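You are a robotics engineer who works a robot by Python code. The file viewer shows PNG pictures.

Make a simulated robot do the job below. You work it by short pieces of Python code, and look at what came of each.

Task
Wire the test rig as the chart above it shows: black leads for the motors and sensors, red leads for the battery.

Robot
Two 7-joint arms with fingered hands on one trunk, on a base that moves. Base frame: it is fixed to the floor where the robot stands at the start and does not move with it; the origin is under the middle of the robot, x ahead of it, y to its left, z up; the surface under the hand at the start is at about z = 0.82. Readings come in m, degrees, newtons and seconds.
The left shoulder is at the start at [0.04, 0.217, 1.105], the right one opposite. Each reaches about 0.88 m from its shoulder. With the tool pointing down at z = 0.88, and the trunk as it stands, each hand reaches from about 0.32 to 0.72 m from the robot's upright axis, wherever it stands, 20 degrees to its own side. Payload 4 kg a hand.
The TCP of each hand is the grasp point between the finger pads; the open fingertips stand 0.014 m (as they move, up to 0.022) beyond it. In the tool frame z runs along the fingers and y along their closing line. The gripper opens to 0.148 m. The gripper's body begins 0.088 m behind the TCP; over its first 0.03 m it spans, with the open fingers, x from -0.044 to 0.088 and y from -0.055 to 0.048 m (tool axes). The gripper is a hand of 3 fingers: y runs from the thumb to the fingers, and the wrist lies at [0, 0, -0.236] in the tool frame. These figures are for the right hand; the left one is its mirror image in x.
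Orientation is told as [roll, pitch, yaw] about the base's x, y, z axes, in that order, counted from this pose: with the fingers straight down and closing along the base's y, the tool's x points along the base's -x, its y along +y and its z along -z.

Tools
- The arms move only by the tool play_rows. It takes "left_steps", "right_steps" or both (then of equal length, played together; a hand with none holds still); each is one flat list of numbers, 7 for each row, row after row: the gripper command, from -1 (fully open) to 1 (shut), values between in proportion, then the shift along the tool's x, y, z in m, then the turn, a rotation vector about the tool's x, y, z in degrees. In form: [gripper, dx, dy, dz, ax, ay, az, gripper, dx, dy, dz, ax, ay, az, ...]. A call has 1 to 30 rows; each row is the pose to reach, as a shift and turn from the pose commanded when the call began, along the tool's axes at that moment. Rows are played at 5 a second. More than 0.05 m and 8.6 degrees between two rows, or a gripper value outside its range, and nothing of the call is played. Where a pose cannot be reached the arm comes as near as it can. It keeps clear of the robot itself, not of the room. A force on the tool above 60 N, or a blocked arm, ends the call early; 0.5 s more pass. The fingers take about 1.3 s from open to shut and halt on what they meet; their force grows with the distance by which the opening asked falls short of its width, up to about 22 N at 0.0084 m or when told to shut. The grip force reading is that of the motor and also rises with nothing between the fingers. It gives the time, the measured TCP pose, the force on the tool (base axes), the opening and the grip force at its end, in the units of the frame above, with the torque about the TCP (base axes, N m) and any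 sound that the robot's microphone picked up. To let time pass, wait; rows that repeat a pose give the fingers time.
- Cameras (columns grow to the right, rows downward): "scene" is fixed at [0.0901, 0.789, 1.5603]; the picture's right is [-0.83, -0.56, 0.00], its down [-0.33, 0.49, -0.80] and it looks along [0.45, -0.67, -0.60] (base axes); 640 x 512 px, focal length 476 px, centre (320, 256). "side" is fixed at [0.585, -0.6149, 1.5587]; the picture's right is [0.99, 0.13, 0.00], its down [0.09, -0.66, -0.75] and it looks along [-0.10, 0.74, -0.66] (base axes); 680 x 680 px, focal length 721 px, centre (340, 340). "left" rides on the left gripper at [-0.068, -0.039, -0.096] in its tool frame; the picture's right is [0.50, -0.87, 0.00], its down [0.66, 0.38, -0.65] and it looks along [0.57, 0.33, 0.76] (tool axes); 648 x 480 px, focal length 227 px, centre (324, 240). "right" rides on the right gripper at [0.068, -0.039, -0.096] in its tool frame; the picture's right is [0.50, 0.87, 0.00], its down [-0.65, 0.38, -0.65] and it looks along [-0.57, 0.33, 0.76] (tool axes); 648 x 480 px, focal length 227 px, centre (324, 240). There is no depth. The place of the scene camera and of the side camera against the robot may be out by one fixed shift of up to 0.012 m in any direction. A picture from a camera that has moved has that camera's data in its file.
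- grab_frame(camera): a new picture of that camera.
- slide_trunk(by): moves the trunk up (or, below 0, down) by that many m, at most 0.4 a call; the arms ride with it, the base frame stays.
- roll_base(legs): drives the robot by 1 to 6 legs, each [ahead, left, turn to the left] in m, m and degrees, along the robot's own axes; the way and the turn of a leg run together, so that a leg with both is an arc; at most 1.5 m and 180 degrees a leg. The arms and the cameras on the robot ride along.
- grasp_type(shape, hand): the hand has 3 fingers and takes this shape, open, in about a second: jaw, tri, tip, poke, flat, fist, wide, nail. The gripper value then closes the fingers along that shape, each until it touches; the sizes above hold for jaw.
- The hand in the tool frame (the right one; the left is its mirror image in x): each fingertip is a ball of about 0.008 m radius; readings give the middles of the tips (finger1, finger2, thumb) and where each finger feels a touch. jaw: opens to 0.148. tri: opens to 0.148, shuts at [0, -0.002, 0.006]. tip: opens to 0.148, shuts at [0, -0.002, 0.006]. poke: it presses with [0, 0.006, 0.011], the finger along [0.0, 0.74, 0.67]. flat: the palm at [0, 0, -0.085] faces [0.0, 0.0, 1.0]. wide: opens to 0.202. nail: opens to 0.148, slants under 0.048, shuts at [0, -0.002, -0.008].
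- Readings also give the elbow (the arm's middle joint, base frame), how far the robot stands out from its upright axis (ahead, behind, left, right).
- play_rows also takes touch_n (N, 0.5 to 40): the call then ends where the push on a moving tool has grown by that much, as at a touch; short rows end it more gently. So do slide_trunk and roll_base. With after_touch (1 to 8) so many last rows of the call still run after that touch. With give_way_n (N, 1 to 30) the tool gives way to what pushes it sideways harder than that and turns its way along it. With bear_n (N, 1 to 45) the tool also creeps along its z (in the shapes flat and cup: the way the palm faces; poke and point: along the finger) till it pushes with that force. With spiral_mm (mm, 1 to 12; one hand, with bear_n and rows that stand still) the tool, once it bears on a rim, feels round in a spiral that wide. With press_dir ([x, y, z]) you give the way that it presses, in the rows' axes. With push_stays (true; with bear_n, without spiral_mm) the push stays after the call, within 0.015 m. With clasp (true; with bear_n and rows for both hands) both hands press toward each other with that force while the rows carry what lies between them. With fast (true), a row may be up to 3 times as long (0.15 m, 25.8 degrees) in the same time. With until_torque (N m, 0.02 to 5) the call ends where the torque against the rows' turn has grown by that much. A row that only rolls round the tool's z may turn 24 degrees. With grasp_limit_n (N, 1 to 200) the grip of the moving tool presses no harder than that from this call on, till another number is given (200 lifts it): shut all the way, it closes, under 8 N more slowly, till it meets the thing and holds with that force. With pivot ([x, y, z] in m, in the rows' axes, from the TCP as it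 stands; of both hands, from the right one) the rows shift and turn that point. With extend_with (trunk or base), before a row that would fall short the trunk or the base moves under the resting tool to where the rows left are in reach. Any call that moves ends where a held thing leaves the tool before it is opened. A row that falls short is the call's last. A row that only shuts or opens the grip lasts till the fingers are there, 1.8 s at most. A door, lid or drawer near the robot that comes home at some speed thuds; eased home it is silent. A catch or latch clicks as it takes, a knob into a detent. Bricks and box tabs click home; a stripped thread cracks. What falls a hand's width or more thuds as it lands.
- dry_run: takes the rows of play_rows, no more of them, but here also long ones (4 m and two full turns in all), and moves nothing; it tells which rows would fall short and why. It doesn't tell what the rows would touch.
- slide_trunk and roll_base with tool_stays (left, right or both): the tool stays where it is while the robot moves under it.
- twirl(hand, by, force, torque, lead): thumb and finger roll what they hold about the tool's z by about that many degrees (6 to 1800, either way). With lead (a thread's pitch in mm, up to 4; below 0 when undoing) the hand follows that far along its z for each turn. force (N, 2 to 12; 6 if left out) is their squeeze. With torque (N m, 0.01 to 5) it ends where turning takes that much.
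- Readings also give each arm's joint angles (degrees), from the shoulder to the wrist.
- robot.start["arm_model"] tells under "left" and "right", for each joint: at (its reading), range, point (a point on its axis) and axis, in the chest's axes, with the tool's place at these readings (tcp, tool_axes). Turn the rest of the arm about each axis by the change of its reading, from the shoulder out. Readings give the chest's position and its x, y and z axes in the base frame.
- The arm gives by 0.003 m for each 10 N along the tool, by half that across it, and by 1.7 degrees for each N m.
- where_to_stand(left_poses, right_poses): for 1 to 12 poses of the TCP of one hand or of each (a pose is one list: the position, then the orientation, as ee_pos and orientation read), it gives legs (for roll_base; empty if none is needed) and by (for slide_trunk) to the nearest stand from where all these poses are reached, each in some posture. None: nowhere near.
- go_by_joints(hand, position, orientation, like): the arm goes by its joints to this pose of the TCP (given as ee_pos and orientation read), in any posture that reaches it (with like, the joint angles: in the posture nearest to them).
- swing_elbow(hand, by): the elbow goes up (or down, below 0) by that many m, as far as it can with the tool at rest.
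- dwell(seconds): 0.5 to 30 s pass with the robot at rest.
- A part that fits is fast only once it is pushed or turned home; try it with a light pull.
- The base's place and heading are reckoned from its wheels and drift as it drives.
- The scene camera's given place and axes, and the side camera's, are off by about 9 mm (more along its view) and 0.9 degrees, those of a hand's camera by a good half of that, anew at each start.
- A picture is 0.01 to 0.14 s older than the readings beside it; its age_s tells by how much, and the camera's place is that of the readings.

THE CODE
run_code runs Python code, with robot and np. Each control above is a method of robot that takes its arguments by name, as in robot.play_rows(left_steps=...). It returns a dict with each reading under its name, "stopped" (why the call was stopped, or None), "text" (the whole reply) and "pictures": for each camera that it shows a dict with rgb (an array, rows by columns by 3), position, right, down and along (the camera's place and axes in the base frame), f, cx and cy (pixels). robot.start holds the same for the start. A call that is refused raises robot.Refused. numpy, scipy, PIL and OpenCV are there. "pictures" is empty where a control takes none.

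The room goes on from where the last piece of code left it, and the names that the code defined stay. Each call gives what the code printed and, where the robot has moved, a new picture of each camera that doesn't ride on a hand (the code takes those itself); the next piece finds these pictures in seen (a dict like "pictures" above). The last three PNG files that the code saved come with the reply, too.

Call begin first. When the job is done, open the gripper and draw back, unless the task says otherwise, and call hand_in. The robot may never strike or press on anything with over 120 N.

Request:
begin()

```text
The code runs in /workdir/runs/start0.
t: 0.0
left_ee_pos: [0.3116, 0.3269, 1.2628]
left_orientation: [0.0, 0.0, 0.0]
left_contact_force: [-0.1, -0.1, -0.7]
left_torque: [-0.02, 0.02, -0.04]
left_width: 0.148
left_finger_force: 0.1
left_shape: jaw
left_fingertips: [[-0.0711, 0.0404, 0.0057], [0.0708, 0.0408, 0.0061], [0.0001, -0.0819, 0.0059]]
left_joint angles: [2.5, 146.6, 22.7, 93.0, -75.6, 127.5, -114.4]
left_elbow: [0.0539, 0.4093, 1.4163]
right_ee_pos: [0.3828, 0.0258, 1.2436]
right_orientation: [0.0, 0.2, -0.2]
right_contact_force: [-0.1, 0.3, -0.8]
right_torque: [0.01, 0.04, 0.0]
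right_width: 0.148
right_finger_force: 0.1
right_shape: jaw
right_fingertips: [[0.0713, 0.0412, 0.0061], [-0.0712, 0.0403, 0.006], [-0.0003, -0.0816, 0.0062]]
right_joint angles: [137.6, 5.0, -89.2, 71.3, -97.3, 137.7, 111.8]
right_elbow: [0.2878, -0.2184, 1.3751]
trunk travel left (down, up): [-0.275, 0.231]
robot x, y, heading: [-0.0046, 0.0028, 0.3]
stands out: [0.465, 0.276, 0.487, 0.283]
chest position: [0.004, 0.0012, 1.1045]
chest axes: [[1.0, 0.0, -0.0031], [0.0, 1.0, -0.0014], [0.0031, 0.0014, 1.0]]
at 0 s; pictures: scene, side
```

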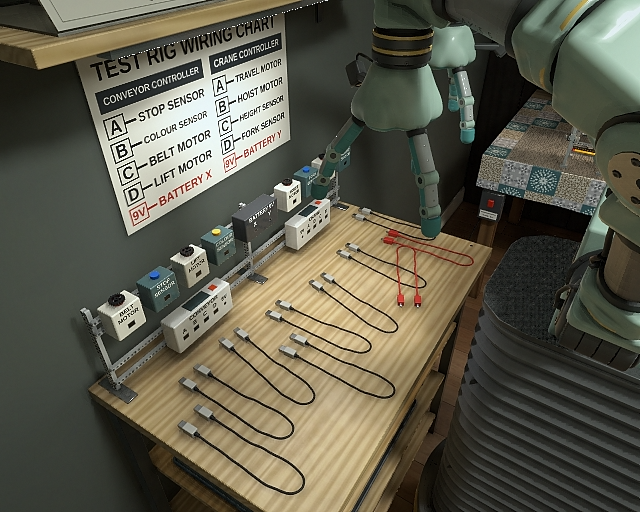

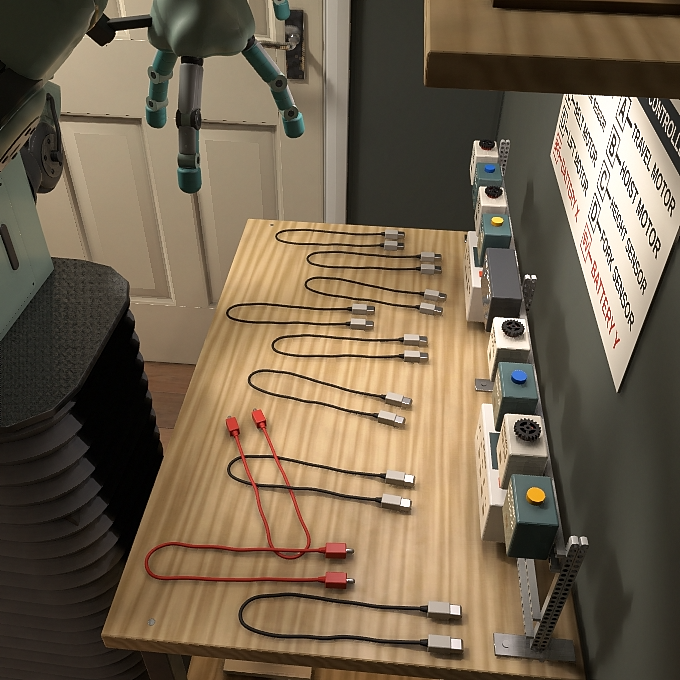

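```python
from PIL import Image
import cv2, time
print(robot.start.keys())
print(robot.start['arm_model'])
P=robot.start['pictures']
for k,v in P.items():
    print(k,{a:b for a,b in v.items() if a!='rgb'})
def save(rgb,name,crop=None,s=1):
    im=Image.fromarray(np.asarray(rgb).astype(np.uint8))
    if crop: im=im.crop(crop)
    if s!=1: im=im.resize((int(im.width*s),int(im.height*s)),Image.LANCZOS)
    im.save(name)
save(P['scene']['rgb'],'a.png',(60,0,400,420),3)
l=robot.grab_frame(camera='left'); r=robot.grab_frame(camera='right')
print(l.keys())
save(l['pictures']['left']['rgb'],'l.png',s=2); save(r['pictures']['right']['rgb'],'r.png',s=2)
```

```text
dict_keys(['stopped', 'text', 't', 'left_ee_pos', 'left_orientation', 'left_contact_force', 'left_torque', 'left_width', 'left_finger_force', 'left_shape', 'left_fingertips', 'left_joint angles', 'left_elbow', 'right_ee_pos', 'right_orientation', 'right_contact_force', 'right_torque', 'right_width', 'right_finger_force', 'right_shape', 'right_fingertips', 'right_joint angles', 'right_elbow', 'trunk travel left (down, up)', 'robot x, y, heading', 'stands out', 'chest position', 'chest axes', 'pictures', 'arm_model'])
{'left': {'at': [2.48, 146.62, 22.72, 93.0, -75.56, 127.51, -114.39], 'range': [[-66.0, 170.0], [-23.0, 147.0], [-147.0, 147.0], [2.0, 144.0], [-164.0, 164.0], [-164.0, 164.0], [-172.0, 172.0]], 'point': [[0.0366, 0.1449, 0.0011], [0.0366, 0.2151, 0.0012], [0.0323, 0.2752, 0.0927], [0.0498, 0.4059, 0.3138], [0.1312, 0.3906, 0.358], [0.3035, 0.3243, 0.3978], [0.3038, 0.3244, 0.3428]], 'axis': [[0.0, -1.0, -0.0014], [0.9989, -0.0001, 0.0464], [0.0387, -0.549, -0.8349], [0.4094, 0.7709, -0.488], [-0.9123, 0.3512, -0.2105], [-0.3603, 0.7877, 0.4997], [-0.0053, -0.0018, 1.0]], 'slides': [False, False, False, False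, False, False, False], 'tcp': [0.3048, 0.3247, 0.1621], 'tool_axes': [[-1.0, 0.0, -0.0053], [-0.0001, 1.0, 0.0018], [0.0053, 0.0018, -1.0]]}, 'right': {'at': [137.59, 5.03, -89.24, 71.32, -97.26, 137.66, 111.84], 'range': [[-66.0, 170.0], [-23.0, 147.0], [-147.0, 147.0], [2.0, 144.0], [-164.0, 164.0], [-164.0, 164.0], [-172.0, 172.0]], 'point': [[0.0366, -0.1479, 0.0007], [0.0366, -0.2181, 0.0006], [0.1099, -0.2278, 0.0814], [0.2826, -0.2205, 0.2723], [0.3244, -0.1513, 0.3199], [0.3737, 0.0216, 0.3779], [0.3738, 0.0217, 0.3229]], 'axis': [[0.0, -1.0, -0.0014], [0.7405, 0.0009, -0.6721], [0.6695, -0.0887, 0.7375], [-0.7412, -0.0141, 0.6712], [0.261, 0.9151, 0.3074], [-0.3197, 0.8054, -0.4991], [0.0034, 0.0026, -1.0]], 'slides': [False, False, False, False, False, False, False], 'tcp': [0.3745, 0.0222, 0.1422], 'tool_axes': [[-1.0, 0.001, -0.0034], [0.001, 1.0, 0.0026], [0.0034, 0.0026, -1.0]]}}
scene {'position': array([0.0901, 0.789 , 1.5603]), 'right': array([-0.8279, -0.5609,  0.    ]), 'down': array([-0.3341,  0.4932, -0.8032]), 'along': array([ 0.4505, -0.665 , -0.5957]), 'f': 475.9, 'cx': 320.0, 'cy': 256.0, 'age_s': 0.081}
right {'position': array([ 0.3149, -0.0132,  1.3404]), 'right': array([-4.995e-01,  8.663e-01, -2.000e-04]), 'down': array([0.6561, 0.3784, 0.653 ]), 'along': array([ 0.5657,  0.326 , -0.7574]), 'f': 227.0, 'cx': 324.0, 'cy': 240.0, 'age_s': 0.03}
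left {'position': array([0.3795, 0.2892, 1.3587]), 'right': array([-0.5007, -0.8656,  0.0022]), 'down': array([-0.6547,  0.3802,  0.6533]), 'along': array([-0.5664,  0.3257, -0.7571]), 'f': 227.0, 'cx': 324.0, 'cy': 240.0, 'age_s': 0.042}
side {'position': array([ 0.585 , -0.6149,  1.5587]), 'right': array([0.9913, 0.132 , 0.    ]), 'down': array([ 0.0875, -0.657 , -0.7488]), 'along': array([-0.0988,  0.7422, -0.6628]), 'f': 721.3, 'cx': 340.0, 'cy': 340.0, 'age_s': 0.104}
dict_keys(['stopped', 'text', 'taken', 'pictures'])
at 0 s; pictures: a.png, l.png, r.png
```

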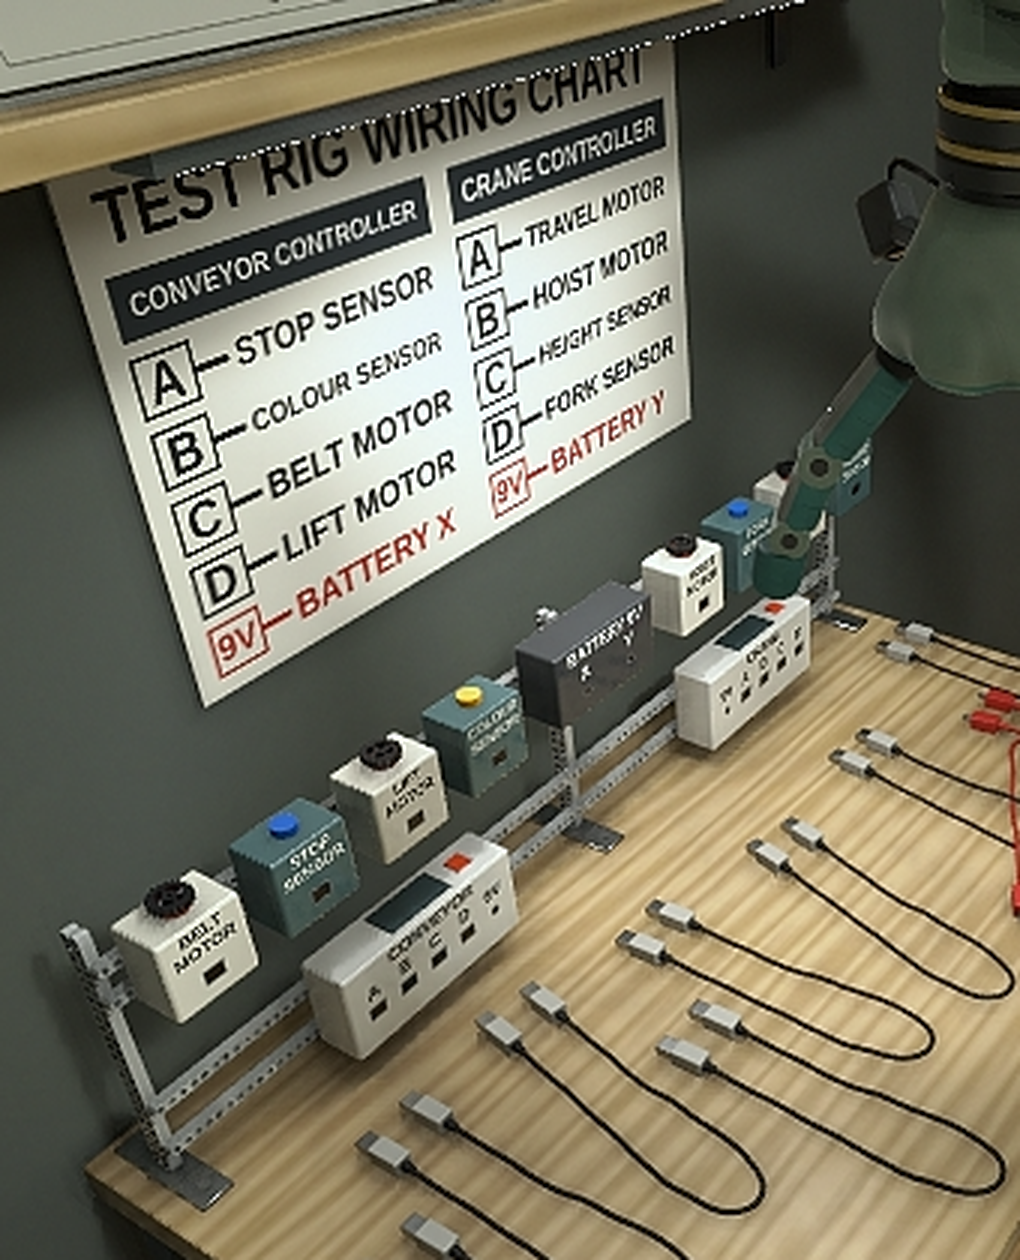

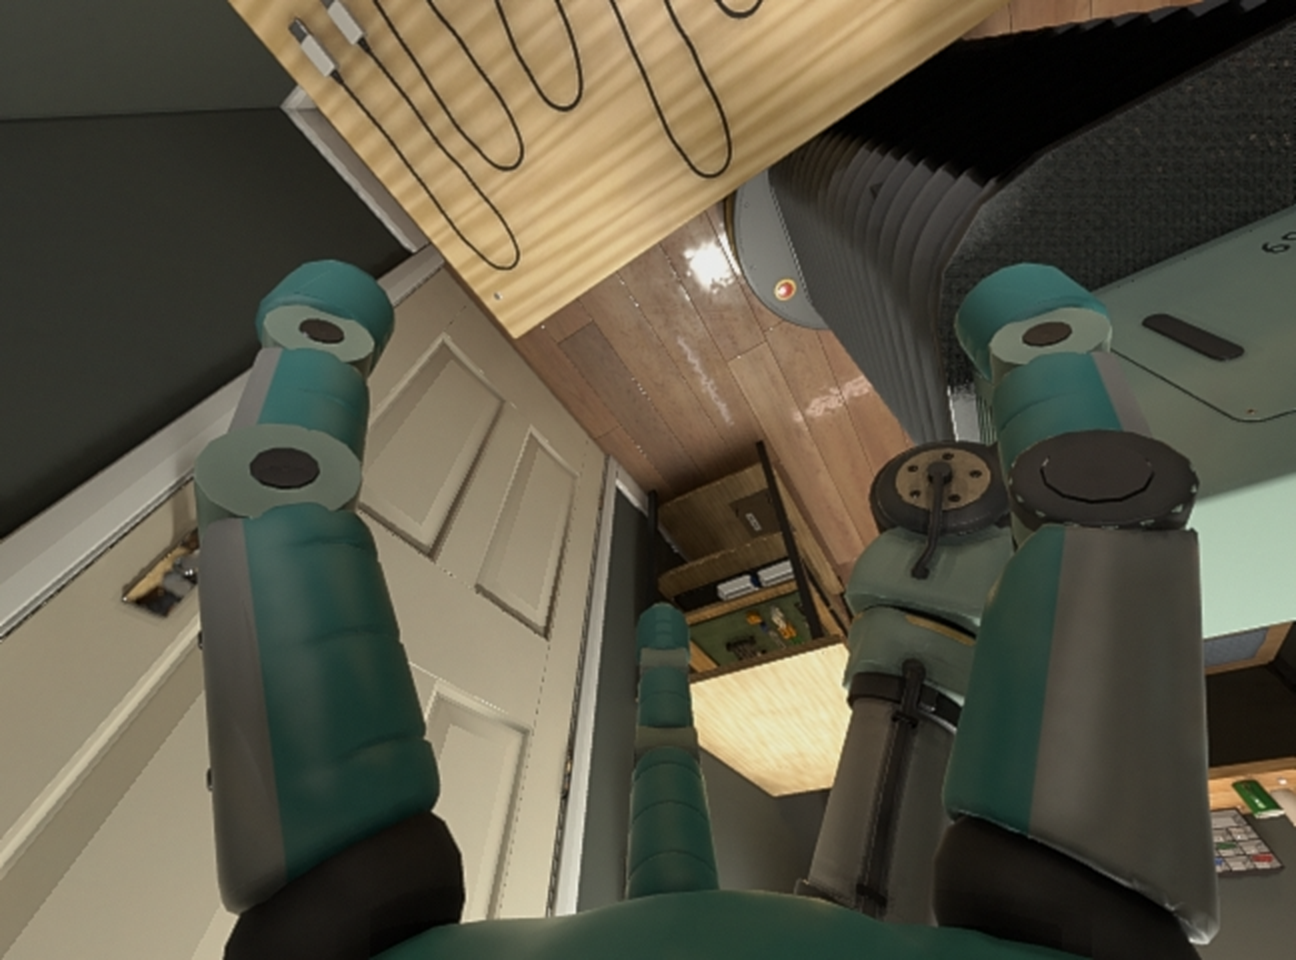

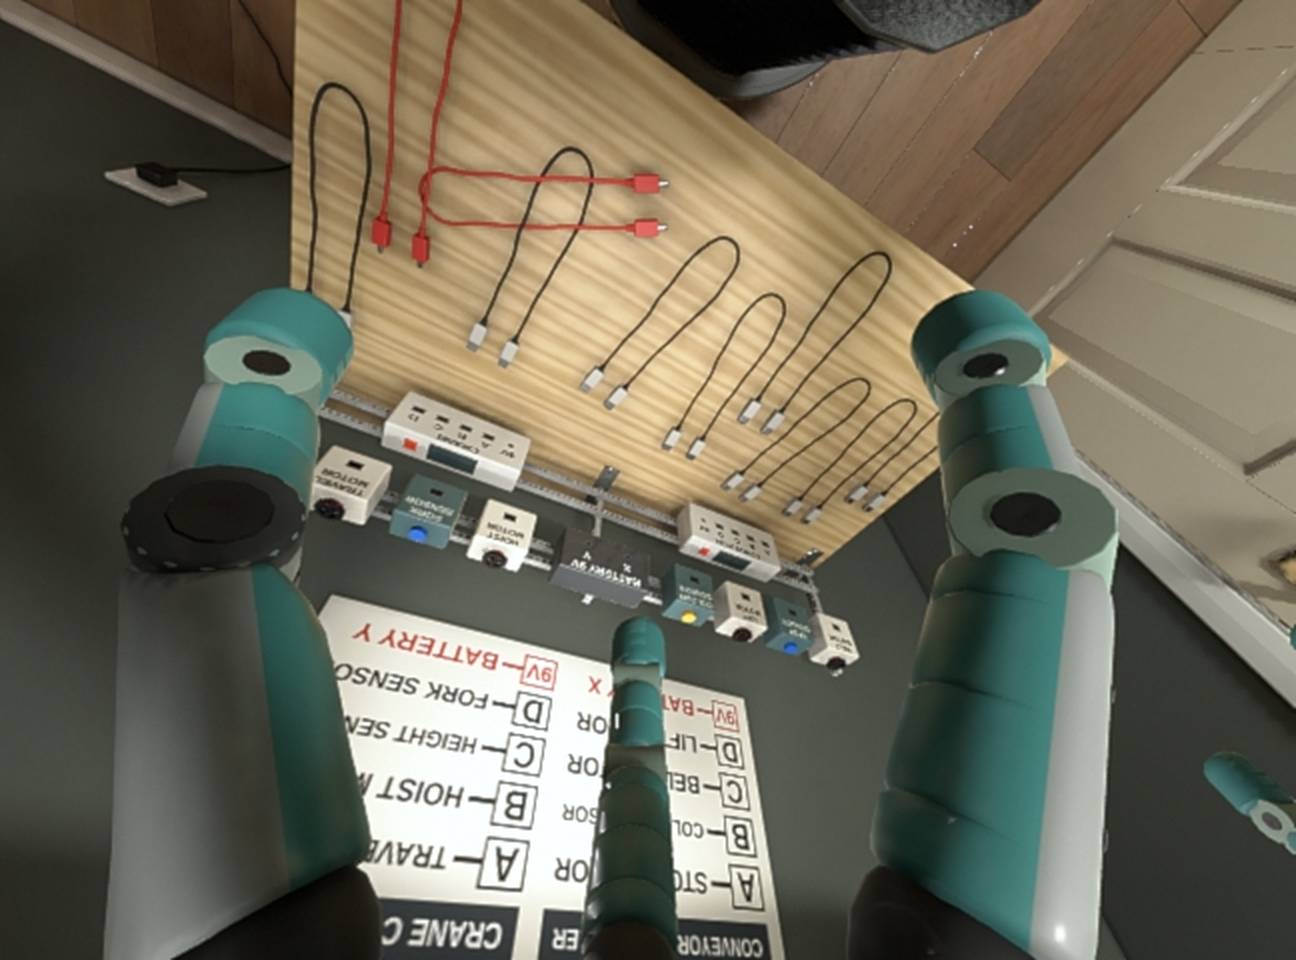

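```python
from scipy.spatial.transform import Rotation as Rot
np.set_printoptions(precision=4,suppress=True,linewidth=150)
def ray(c,u,v):
    d=np.array(c['along'])+np.array(c['right'])*(u-c['cx'])/c['f']+np.array(c['down'])*(v-c['cy'])/c['f']
    return np.array(c['position']),d/np.linalg.norm(d)
def onplane(c,u,v,val,ax=2):
    o,d=ray(c,u,v); t=(val-o[ax])/d[ax]; return o+t*d
def proj(c,p):
    q=np.array(p)-np.array(c['position']); z=q@np.array(c['along'])
    return np.array([c['cx']+c['f']*(q@np.array(c['right']))/z, c['cy']+c['f']*(q@np.array(c['down']))/z])
def tri(obs):
    A=np.zeros((3,3));b=np.zeros(3)
    for c,u,v in obs:
        o,d=ray(c,u,v);M=np.eye(3)-np.outer(d,d);A+=M;b+=M@o
    p=np.linalg.solve(A,b)
    return p,[np.round(proj(c,p)-[u,v],1) for c,u,v in obs]
sc,sd,rc=P['scene'],P['side'],r['pictures']['right']
# buttons on top
print('stop btn',tri([(sc,154.5,275),(sd,489,167),(rc,395,324)]))
print('colour btn',tri([(sc,216,231.5),(sd,497,221),(rc,344,309)]))
print('fork btn',tri([(sc,306,170),(sd,519,376),(rc,208,267)]))
print('plug',tri([(sc,187,427),(sd,392,233),(rc,438,249)]))
print('plug',tri([(sc,352,247),(sd,394,502),(rc,239,168)]))
for n,(u,v) in dict(c1=(102,636),c2=(248,219),c3=(575,660),c4=(465,232)).items(): print(n,onplane(sd,u,v,0.82))
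for (u,v) in [(392,233),(392,245),(429,257),(429,269),(433,296),(429,309),(360,309),(360,324),(414,340),(414,356),(396,400),(390,418),(398,480),(394,502),(260,418),(234,426),(336,550),(336,579),(440,610),(441,645)]:
    print(onplane(sd,u,v,0.825))
save(sd['rgb'],'a.png',(300,380,600,680),4)
save(sd['rgb'],'b.png',(300,120,600,420),4)
```

```text
stop btn (array([0.6876, 0.4117, 1.0357]), [array([3.7, 1.4]), array([ 6.8, -6.8]), array([ 0.2, -3.3])])
colour btn (array([0.6928, 0.256 , 1.0383]), [array([2.4, 1.7]), array([ 6.2, -8.3]), array([-1. , -3.7])])
fork btn (array([ 0.7022, -0.0526,  1.0413]), [array([-0.4,  1.7]), array([ 4.4, -8.8]), array([-3.3, -4. ])])
plug (array([0.5429, 0.5154, 0.8352]), [array([4.2, 1.3]), array([ 6.6, -4.6]), array([ 0.2, -2.4])])
plug (array([ 0.586 , -0.084 ,  0.8439]), [array([-1.4,  0.9]), array([ 5.1, -7. ]), array([-3.2, -5.6])])
c1 [ 0.288  -0.2882  0.82  ]
c2 [0.2551 0.5341 0.82  ]
c3 [ 0.7802 -0.2483  0.82  ]
c4 [0.6653 0.5434 0.82  ]
[0.5314 0.5144 0.825 ]
[0.5345 0.4752 0.825 ]
[0.6021 0.4464 0.825 ]
[0.6036 0.4103 0.825 ]
[0.6131 0.3354 0.825 ]
[0.608  0.3004 0.825 ]
[0.4977 0.2857 0.825 ]
[0.5018 0.2485 0.825 ]
[0.5882 0.2217 0.825 ]
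[0.5902 0.1855 0.825 ]
[0.5703 0.0912 0.825 ]
[0.5647 0.0562 0.825 ]
[ 0.5831 -0.0472  0.825 ]
[ 0.5806 -0.0811  0.825 ]
[0.3884 0.0327 0.825 ]
[0.3567 0.0138 0.825 ]
[ 0.5193 -0.1566  0.825 ]
[ 0.5243 -0.193   0.825 ]
[ 0.6405 -0.2146  0.825 ]
[ 0.6427 -0.2532  0.825 ]
at 0 s; pictures: a.png, b.png
```

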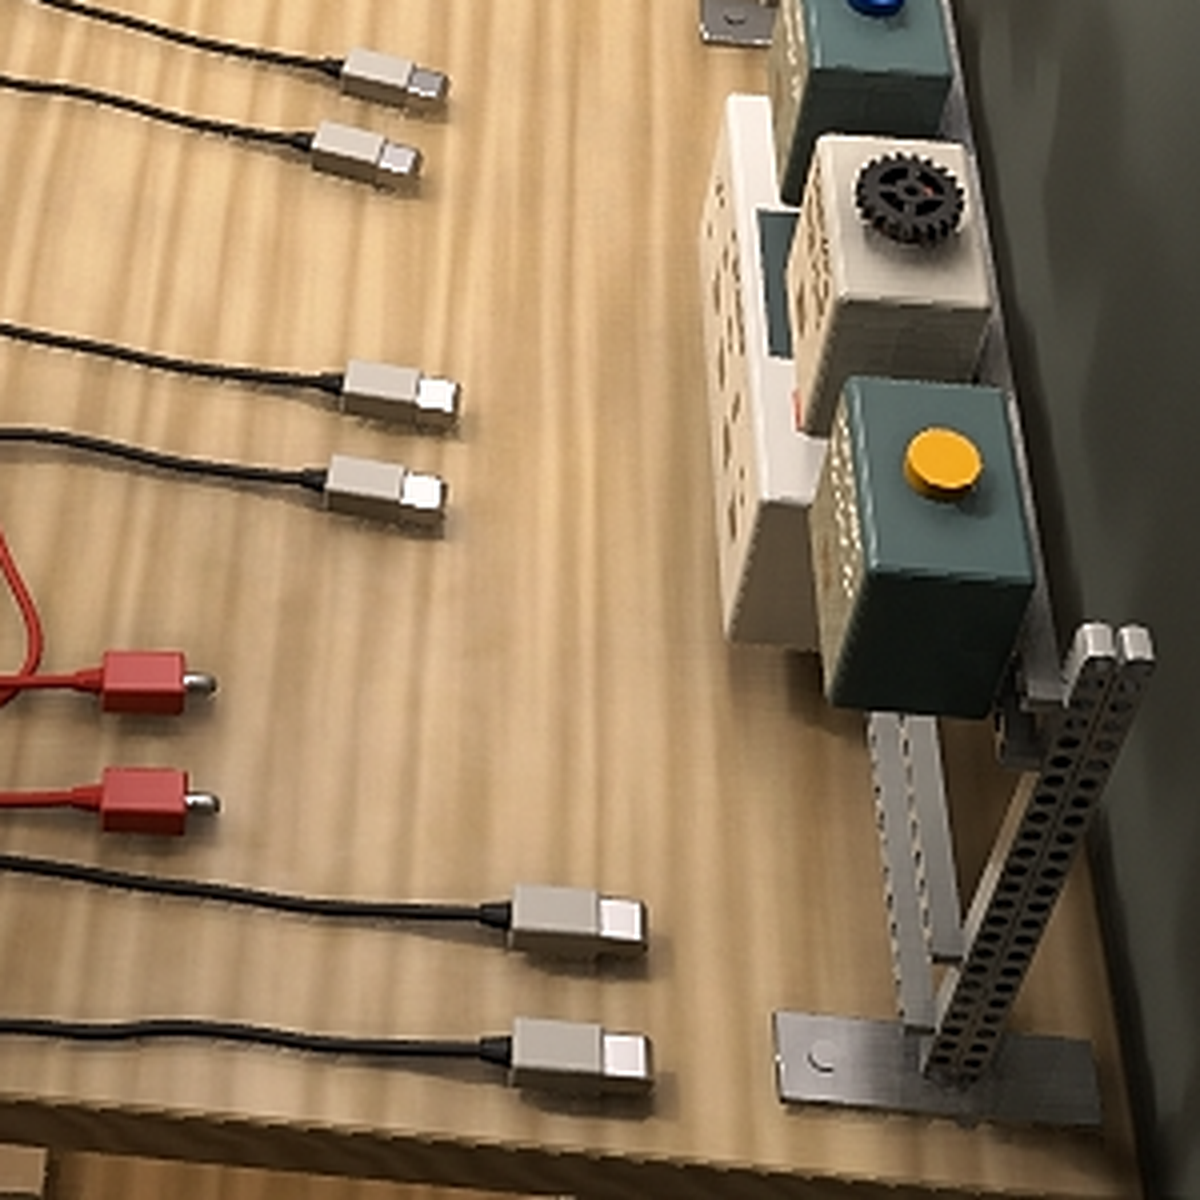

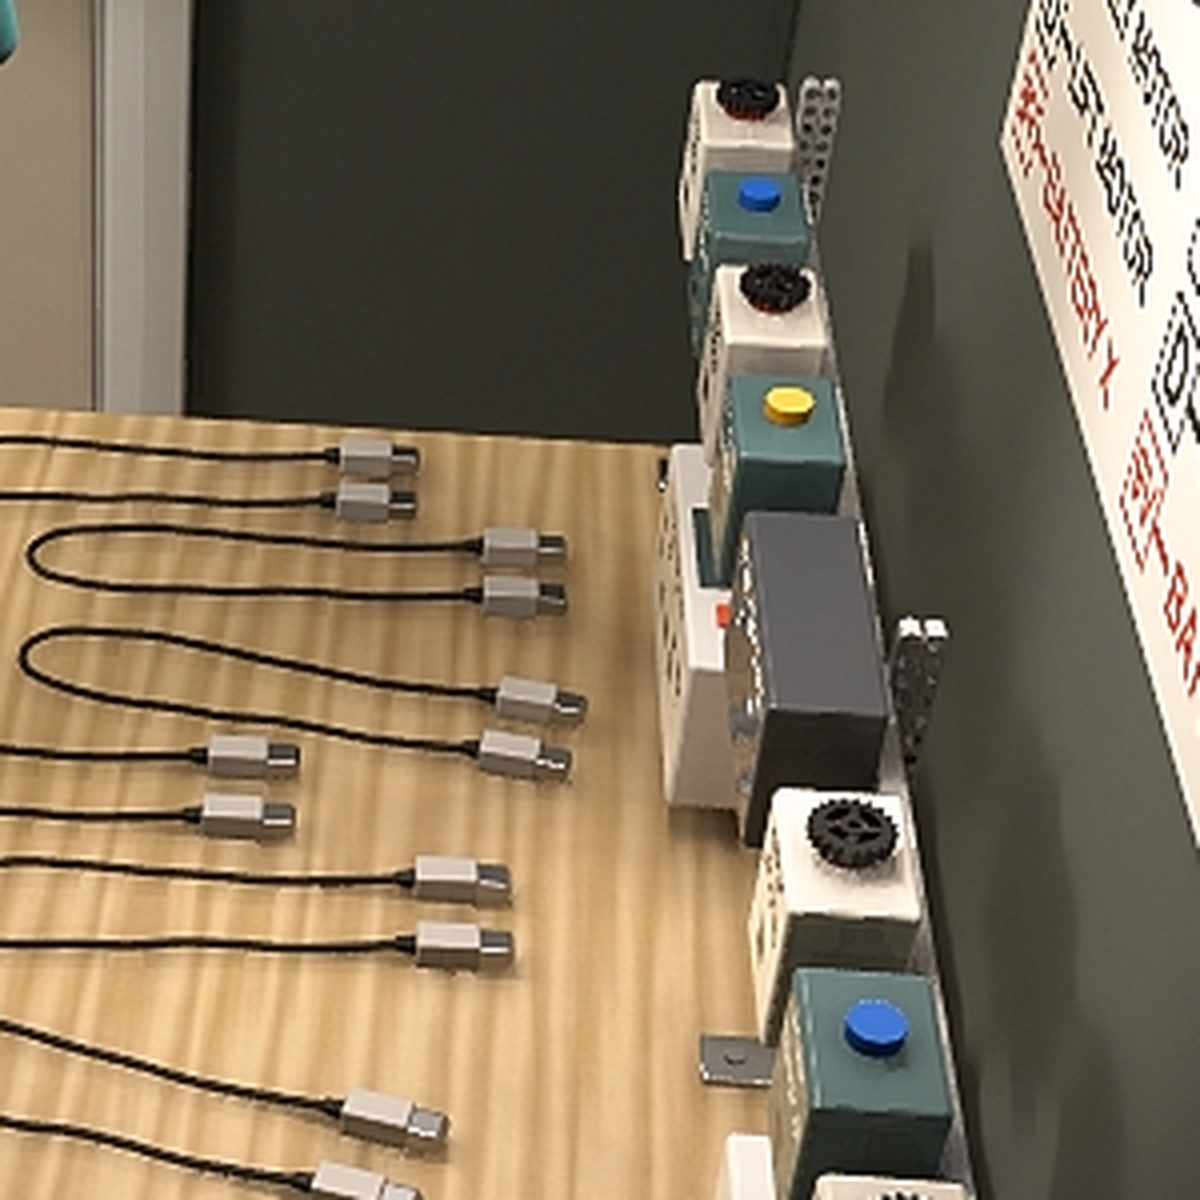

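```python
R0=np.diag([-1.,1,-1])
def o2R(o): return Rot.from_euler('xyz',o,degrees=True).as_matrix()@R0
def R2o(R): return Rot.from_matrix(R@R0).as_euler('xyz',degrees=True)
S=dict(robot.start); G={'left':-1.0,'right':-1.0}
def upd(res):
    for k,v in res.items():
        if k!='pictures': S[k]=v
    if res.get('stopped'): print('STOPPED:',res['stopped'])
    return res
def pose(h): return np.array(S[h+'_ee_pos'],float),o2R(S[h+'_orientation'])
def mkrows(h,p,R,g=None,step=0.03,astep=7.0,nmin=1):
    p0,Rc=pose(h); g=G[h] if g is None else g
    d=Rc.T@(np.array(p)-p0); rv=Rot.from_matrix(Rc.T@R).as_rotvec(degrees=True)
    n=max(nmin,int(np.ceil(np.linalg.norm(d)/step)),int(np.ceil(np.linalg.norm(rv)/astep)))
    return [[g,*(d*(i+1)/n),*(rv*(i+1)/n)] for i in range(n)]
def flat(rows): return [float(x) for r_ in rows for x in r_]
def play(h,rows,**kw):
    res=upd(robot.play_rows(**{h+'_steps':flat(rows)},**kw)); G[h]=rows[-1][0]; return res
def move(h,p=None,R=None,g=None,step=0.03,astep=7.0,hold=0,**kw):
    p0,Rc=pose(h)
    p=p0 if p is None else np.array(p,float); R=Rc if R is None else R
    while True:
        rows=mkrows(h,p,R,g,step,astep)
        if len(rows)+hold<=30:
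            return play(h,rows+[rows[-1]]*hold,**kw)
        res=play(h,rows[:25],**kw)
        if res.get('stopped'): return res
def dry(h,p,R):
    rows=mkrows(h,p,R,None,0.08,15)
    return robot.dry_run(**{h+'_steps':flat(rows)})['text']
def grip(h,g,n=1,**kw): return play(h,[[g,0,0,0,0,0,0]]*n,**kw)
def cam(c): return robot.grab_frame(camera=c)['pictures'][c]
def st(h):
    print(h,'p',S[h+'_ee_pos'],'o',S[h+'_orientation'],'F',S[h+'_contact_force'],'w',S[h+'_width'],'ff',S[h+'_finger_force'],'q',S[h+'_joint angles'],'el',S[h+'_elbow'])
# shelf
o1,d1=ray(sc,38,68);o2,d2=ray(sd,425,85)
t=np.linalg.solve(np.array([[d1[0],-d2[0]],[d1[2],-d2[2]]]),(o2-o1)[[0,2]]);print('shelf',o1+t[0]*d1,o2+t[1]*d2)
ims=[]
for shp in ['tip','nail']:
    res=upd(robot.grasp_type(shape=shp,hand='right')); G['right']=-1
    for g in [0.0,0.4,0.6,0.7,0.8,0.9,1.0]:
        res=grip('right',g,2)
        print(shp,g,S['right_width'],S['right_fingertips'])
        if g==0.8:
            ims.append(cam('right')['rgb']); ims.append(cam('side')['rgb'])
print(res['text'])
save(np.hstack([ims[0],ims[2]]),'a.png',s=1.3)
save(np.hstack([ims[1][:240,80:340],ims[3][:240,80:340]]),'b.png',s=3)
```

```text
shelf [0.5809 0.5477 1.433 ] [ 0.5809 -0.3022  1.433 ]
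tip 0.0 0.074 [[0.0376, 0.0228, 0.0066], [-0.038, 0.0215, 0.0056], [-0.0002, -0.0454, 0.0068]]
tip 0.4 0.0441 [[0.0254, 0.0148, 0.0052], [-0.025, 0.0149, 0.0055], [-0.0001, -0.0288, 0.0055]]
tip 0.6 0.0272 [[0.0183, 0.01, 0.0061], [-0.0194, 0.0111, 0.0055], [0.0006, -0.0216, 0.0063]]
tip 0.7 0.0242 [[0.0174, 0.0097, 0.0051], [-0.0171, 0.0095, 0.0054], [0.0007, -0.0194, 0.0058]]
tip 0.8 0.014 [[0.0136, 0.0075, 0.0064], [-0.0138, 0.007, 0.006], [-0.0004, -0.0151, 0.0067]]
tip 0.9 0.0074 [[0.0096, 0.0057, 0.0052], [-0.0103, 0.0062, 0.0045], [0.0001, -0.0117, 0.0065]]
tip 1.0 0.0 [[0.0054, 0.0033, 0.0055], [-0.0046, 0.0028, 0.0057], [0.0, -0.0051, 0.0059]]
nail 0.0 0.0721 [[0.0379, 0.0219, 0.0058], [-0.0385, 0.0228, 0.006], [-0.0003, -0.0438, 0.0066]]
nail 0.4 0.0424 [[0.0251, 0.0147, -0.01], [-0.025, 0.0149, -0.0098], [-0.0006, -0.0307, -0.0081]]
nail 0.6 0.0276 [[0.0173, 0.0105, -0.0105], [-0.0171, 0.0107, -0.0102], [0.0002, -0.0206, -0.0089]]
nail 0.7 0.0219 [[0.0139, 0.0081, -0.0103], [-0.0143, 0.0085, -0.0092], [-0.0004, -0.0173, -0.0086]]
nail 0.8 0.0152 [[0.013, 0.0075, -0.0085], [-0.0131, 0.0086, -0.0086], [-0.0005, -0.0147, -0.0081]]
nail 0.9 0.0077 [[0.0097, 0.0064, -0.0081], [-0.0098, 0.0057, -0.0083], [0.0005, -0.0118, -0.0078]]
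nail 1.0 0.0002 [[0.0045, 0.0032, -0.0086], [-0.0054, 0.0025, -0.0072], [0.0007, -0.0057, -0.0084]]
t: 20.6
left_ee_pos: [0.3113, 0.327, 1.2623]
left_orientation: [0.0, 0.0, 0.0]
left_contact_force: [0.2, -0.2, -0.3]
left_mean force: [0.18, -0.05, 0.07]
left_torque: [-0.02, -0.02, 0.0]
left_width: 0.148
left_finger_force: 0.1
left_shape: jaw
left_fingertips: [[-0.0711, 0.0404, 0.0057], [0.0708, 0.0408, 0.0061], [0.0001, -0.0819, 0.0059]]
left_joint angles: [2.5, 146.6, 22.7, 93.1, -75.5, 127.5, -114.4]
left_elbow: [0.0539, 0.4093, 1.4163]
right_ee_pos: [0.3811, 0.0243, 1.2447]
right_orientation: [-0.1, 0.2, -0.2]
right_contact_force: [0.5, -0.6, 0.1]
right_mean force: [0.25, -0.35, -0.17]
right_torque: [0.01, 0.01, -0.02]
right_width: 0.0002
right_finger_force: 21.6
right_shape: nail
right_fingertips: [[0.0045, 0.0032, -0.0086], [-0.0054, 0.0025, -0.0072], [0.0007, -0.0057, -0.0084]]
right_joint angles: [137.8, 5.3, -89.2, 71.6, -97.2, 137.8, 111.8]
right_elbow: [0.2865, -0.2195, 1.3771]
right joints allow a turn about the tool's z of: [60.0, -280.0]
trunk travel left (down, up): [-0.275, 0.231]
robot x, y, heading: [-0.0046, 0.0028, 0.3]
stands out: [0.439, 0.276, 0.487, 0.283]
chest position: [0.004, 0.0012, 1.1045]
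chest axes: [[1.0, 0.0, -0.0031], [0.0, 1.0, -0.0014], [0.0031, 0.0014, 1.0]]
at 21 s; pictures: scene, side, a.png, b.png
```

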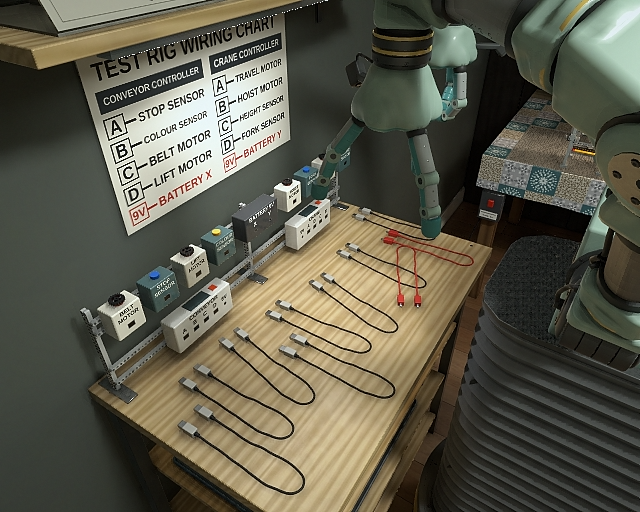

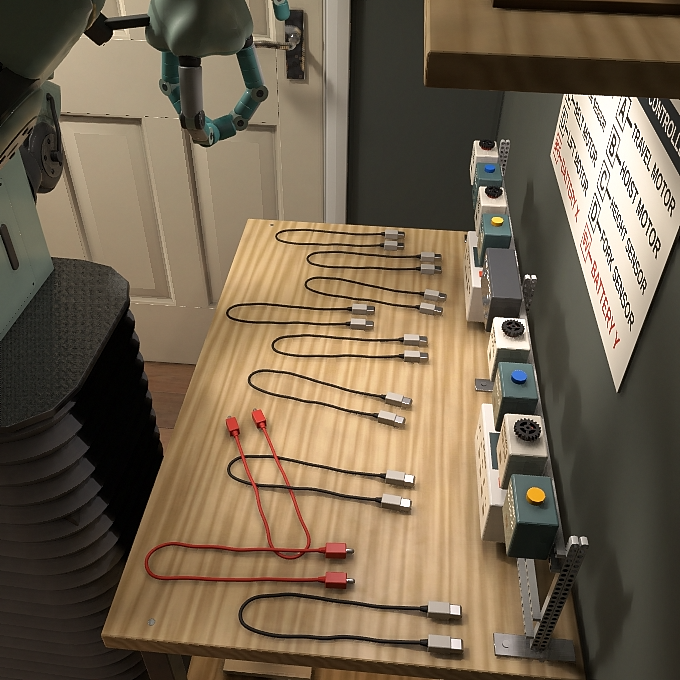

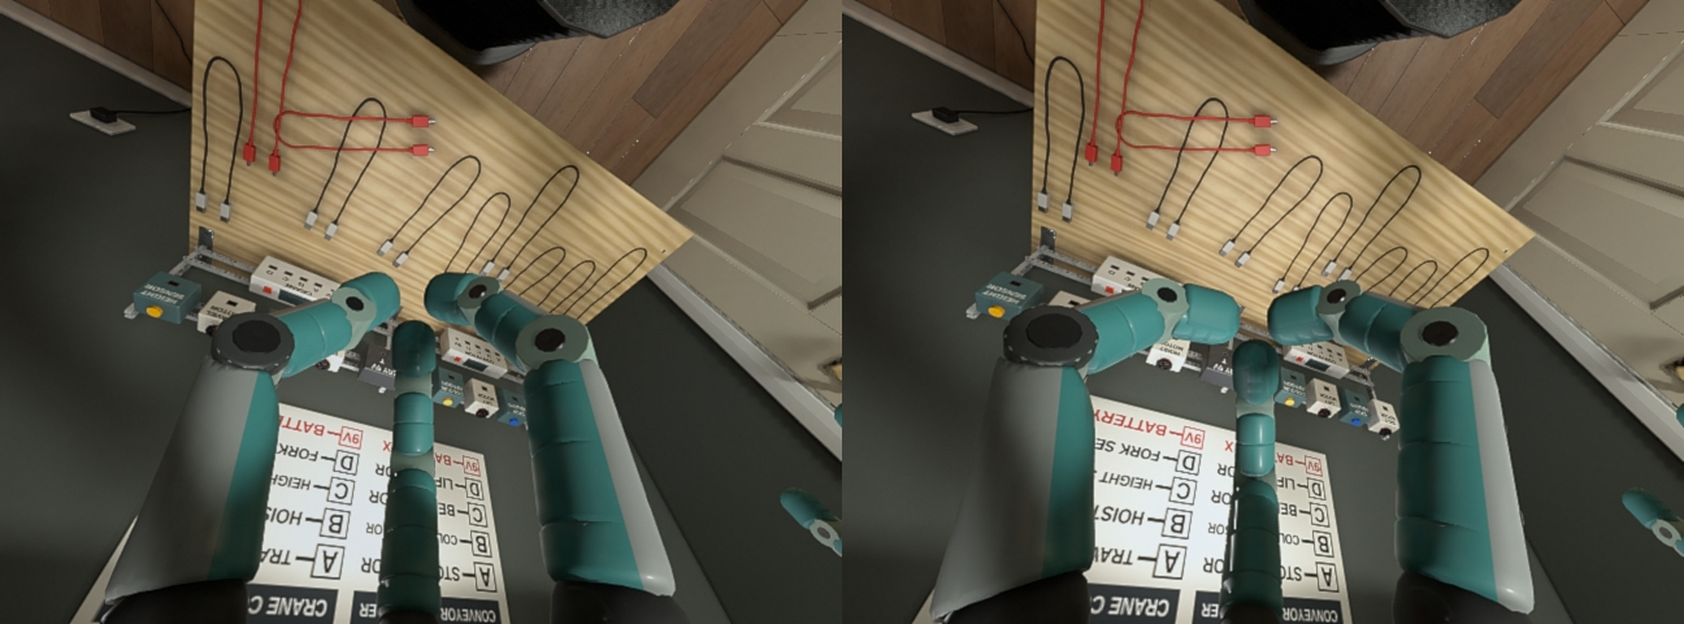

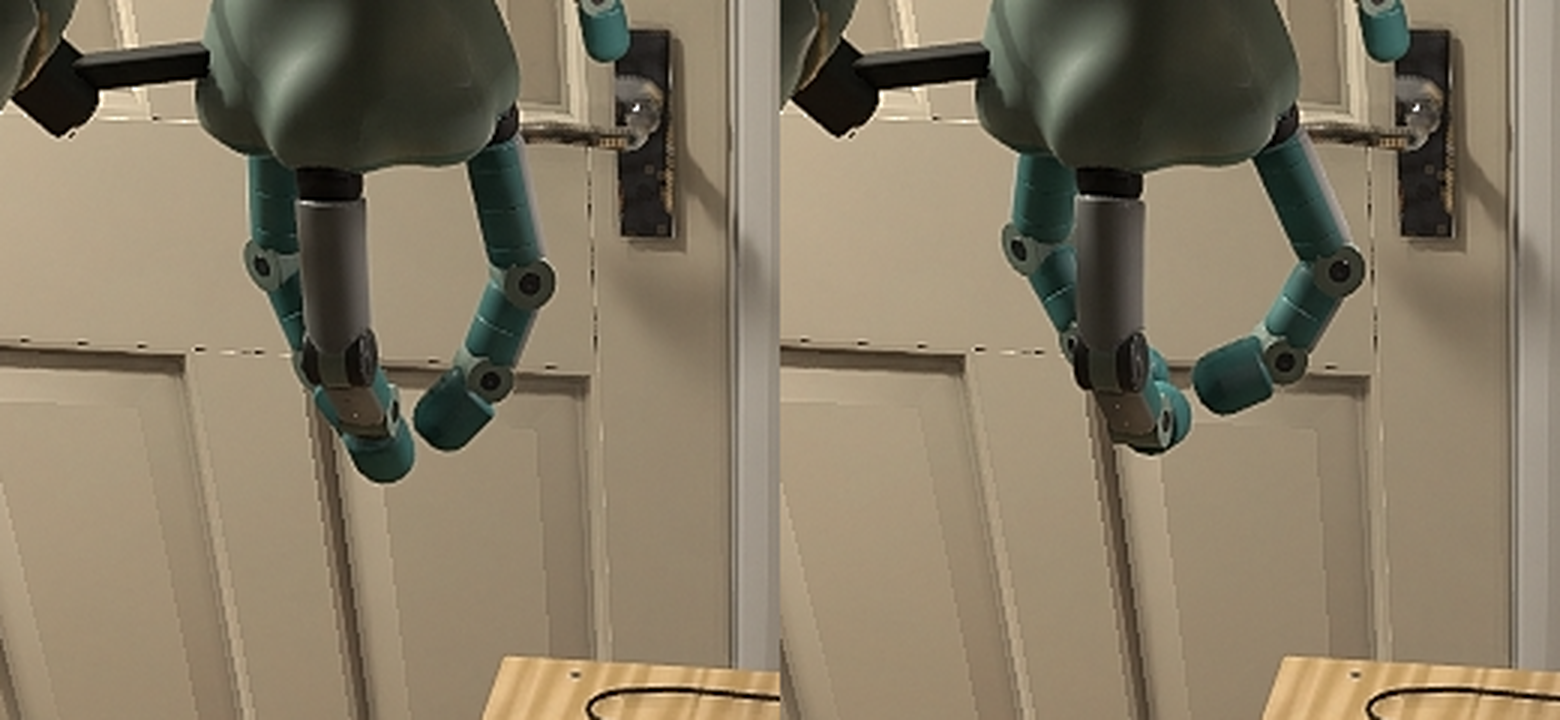

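```python
for shp in ['jaw','tri']:
    res=upd(robot.grasp_type(shape=shp,hand='right')); G['right']=-1
    for g in [0.7,0.8,1.0]:
        res=grip('right',g,2)
        print(shp,g,S['right_width'],S['right_fingertips'])
        if g==0.8: ims.append(cam('side')['rgb'])
save(np.hstack([ims[-2][:240,80:340],ims[-1][:240,80:340]]),'b.png',s=3)
res=upd(robot.grasp_type(shape='tip',hand='right')); G['right']=-1
print(dry('right',[0.56,-0.08,0.97],o2R([0,-35,0])))
```

```text
jaw 0.7 0.0228 [[0.0161, 0.0102, 0.0061], [-0.016, 0.0094, 0.0056], [-0.0002, -0.0186, 0.0063]]
jaw 0.8 0.0162 [[0.0128, 0.0061, 0.0056], [-0.0132, 0.0072, 0.0064], [0.0, -0.0157, 0.0049]]
jaw 1.0 0.0 [[0.0054, 0.0029, 0.0066], [-0.0056, 0.0029, 0.0059], [-0.0004, -0.0057, 0.0047]]
tri 0.7 0.0212 [[0.0151, 0.0079, 0.0066], [-0.0156, 0.0083, 0.0062], [0.0001, -0.0187, 0.0058]]
tri 0.8 0.0137 [[0.0127, 0.0079, 0.006], [-0.0133, 0.0081, 0.0061], [0.0001, -0.0153, 0.0059]]
tri 1.0 0.0 [[0.0057, 0.0029, 0.0078], [-0.004, 0.0023, 0.0056], [-0.0012, -0.0067, 0.0061]]
every row is in reach
right fingertips at the last pose, as now bent (base frame): [[0.508, -0.039, 0.924], [0.621, -0.039, 1.004], [0.565, -0.159, 0.964]]
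at 35 s; pictures: scene, side, b.png
```

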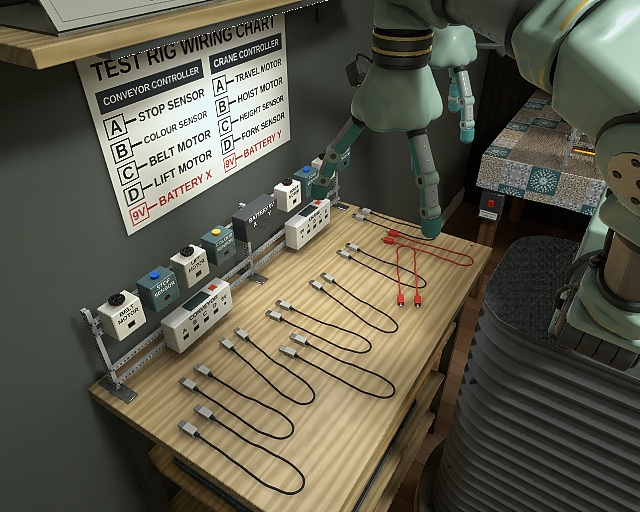

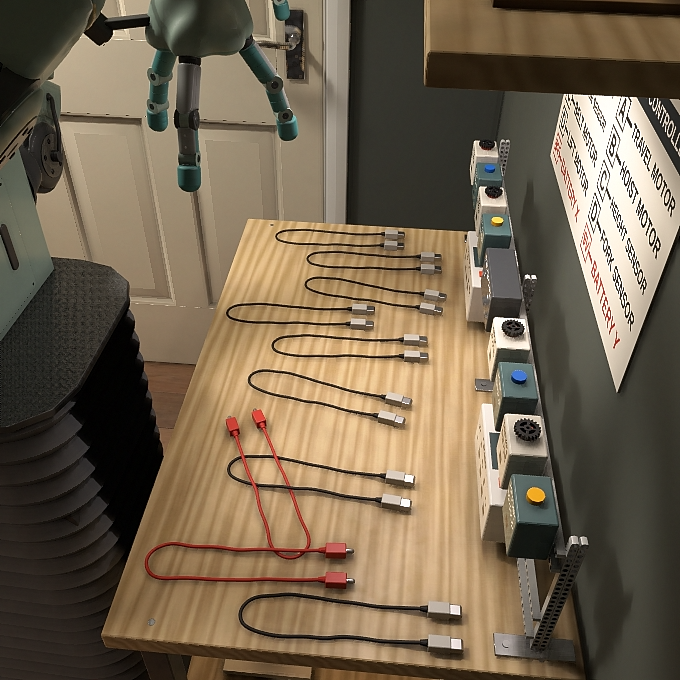

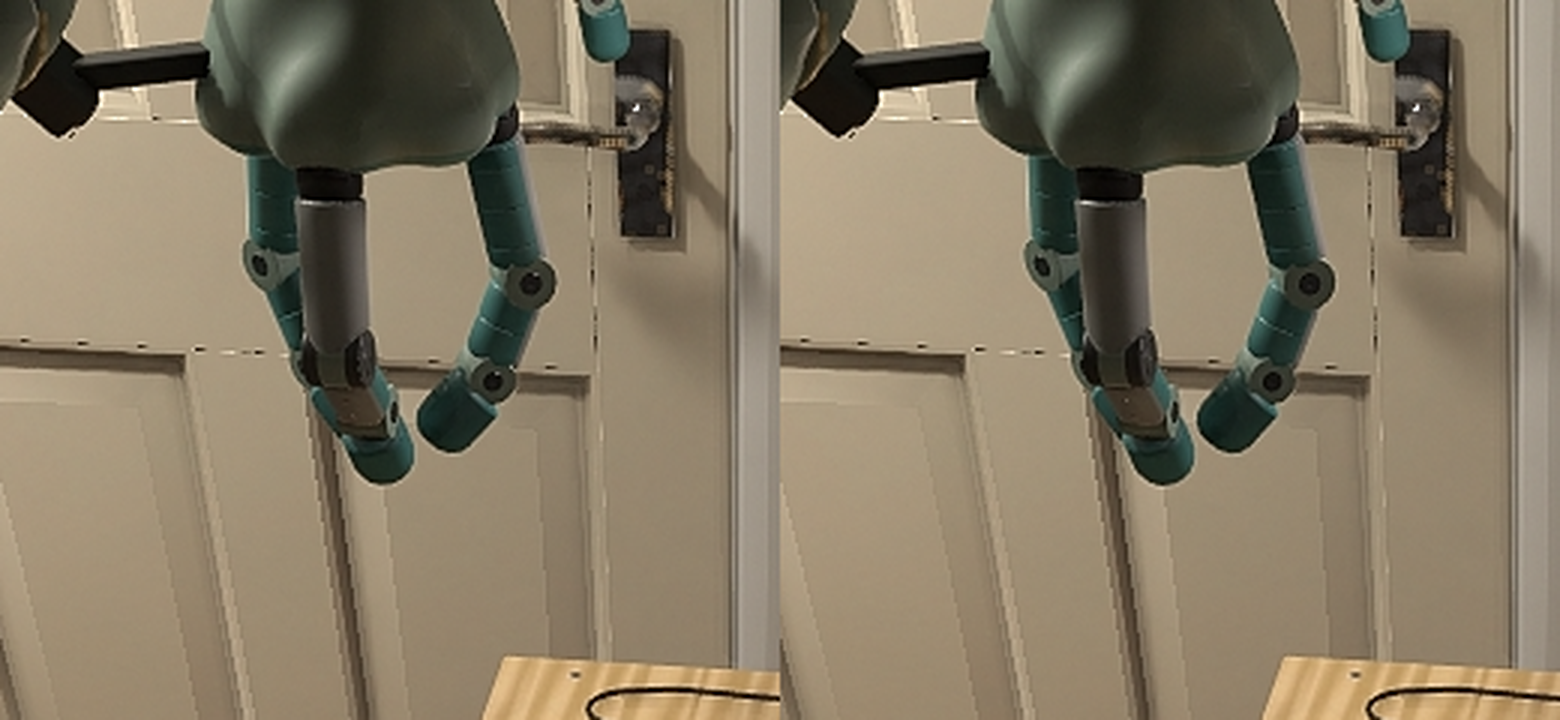

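```python
VIEWS=[]
def snap(h,keep=True):
    c=dict(cam(h)); p,R=pose(h); c['p']=p; c['R']=R; c['h']=h; c['q']=np.array(S[h+'_joint angles']); c['tips']=np.array(S[h+'_fingertips'])
    if keep: VIEWS.append(c)
    return c
move('right',[0.54,-0.08,0.98],o2R([0,-40,0]),step=0.025,hold=2); st('right')
c=snap('right'); save(c['rgb'][::-1,::-1],'a.png',s=2.4)
```

```text
right p [0.5392, -0.0777, 0.9795] o [-0.1, -40.0, 0.0] F [1.0, -0.2, -0.3] w 0.1478 ff 0.0 q [108.1, 26.8, -100.6, 121.4, -148.7, 100.5, 157.1] el [0.3652, -0.3556, 1.2056]
at 38 s; pictures: scene, side, a.png
```

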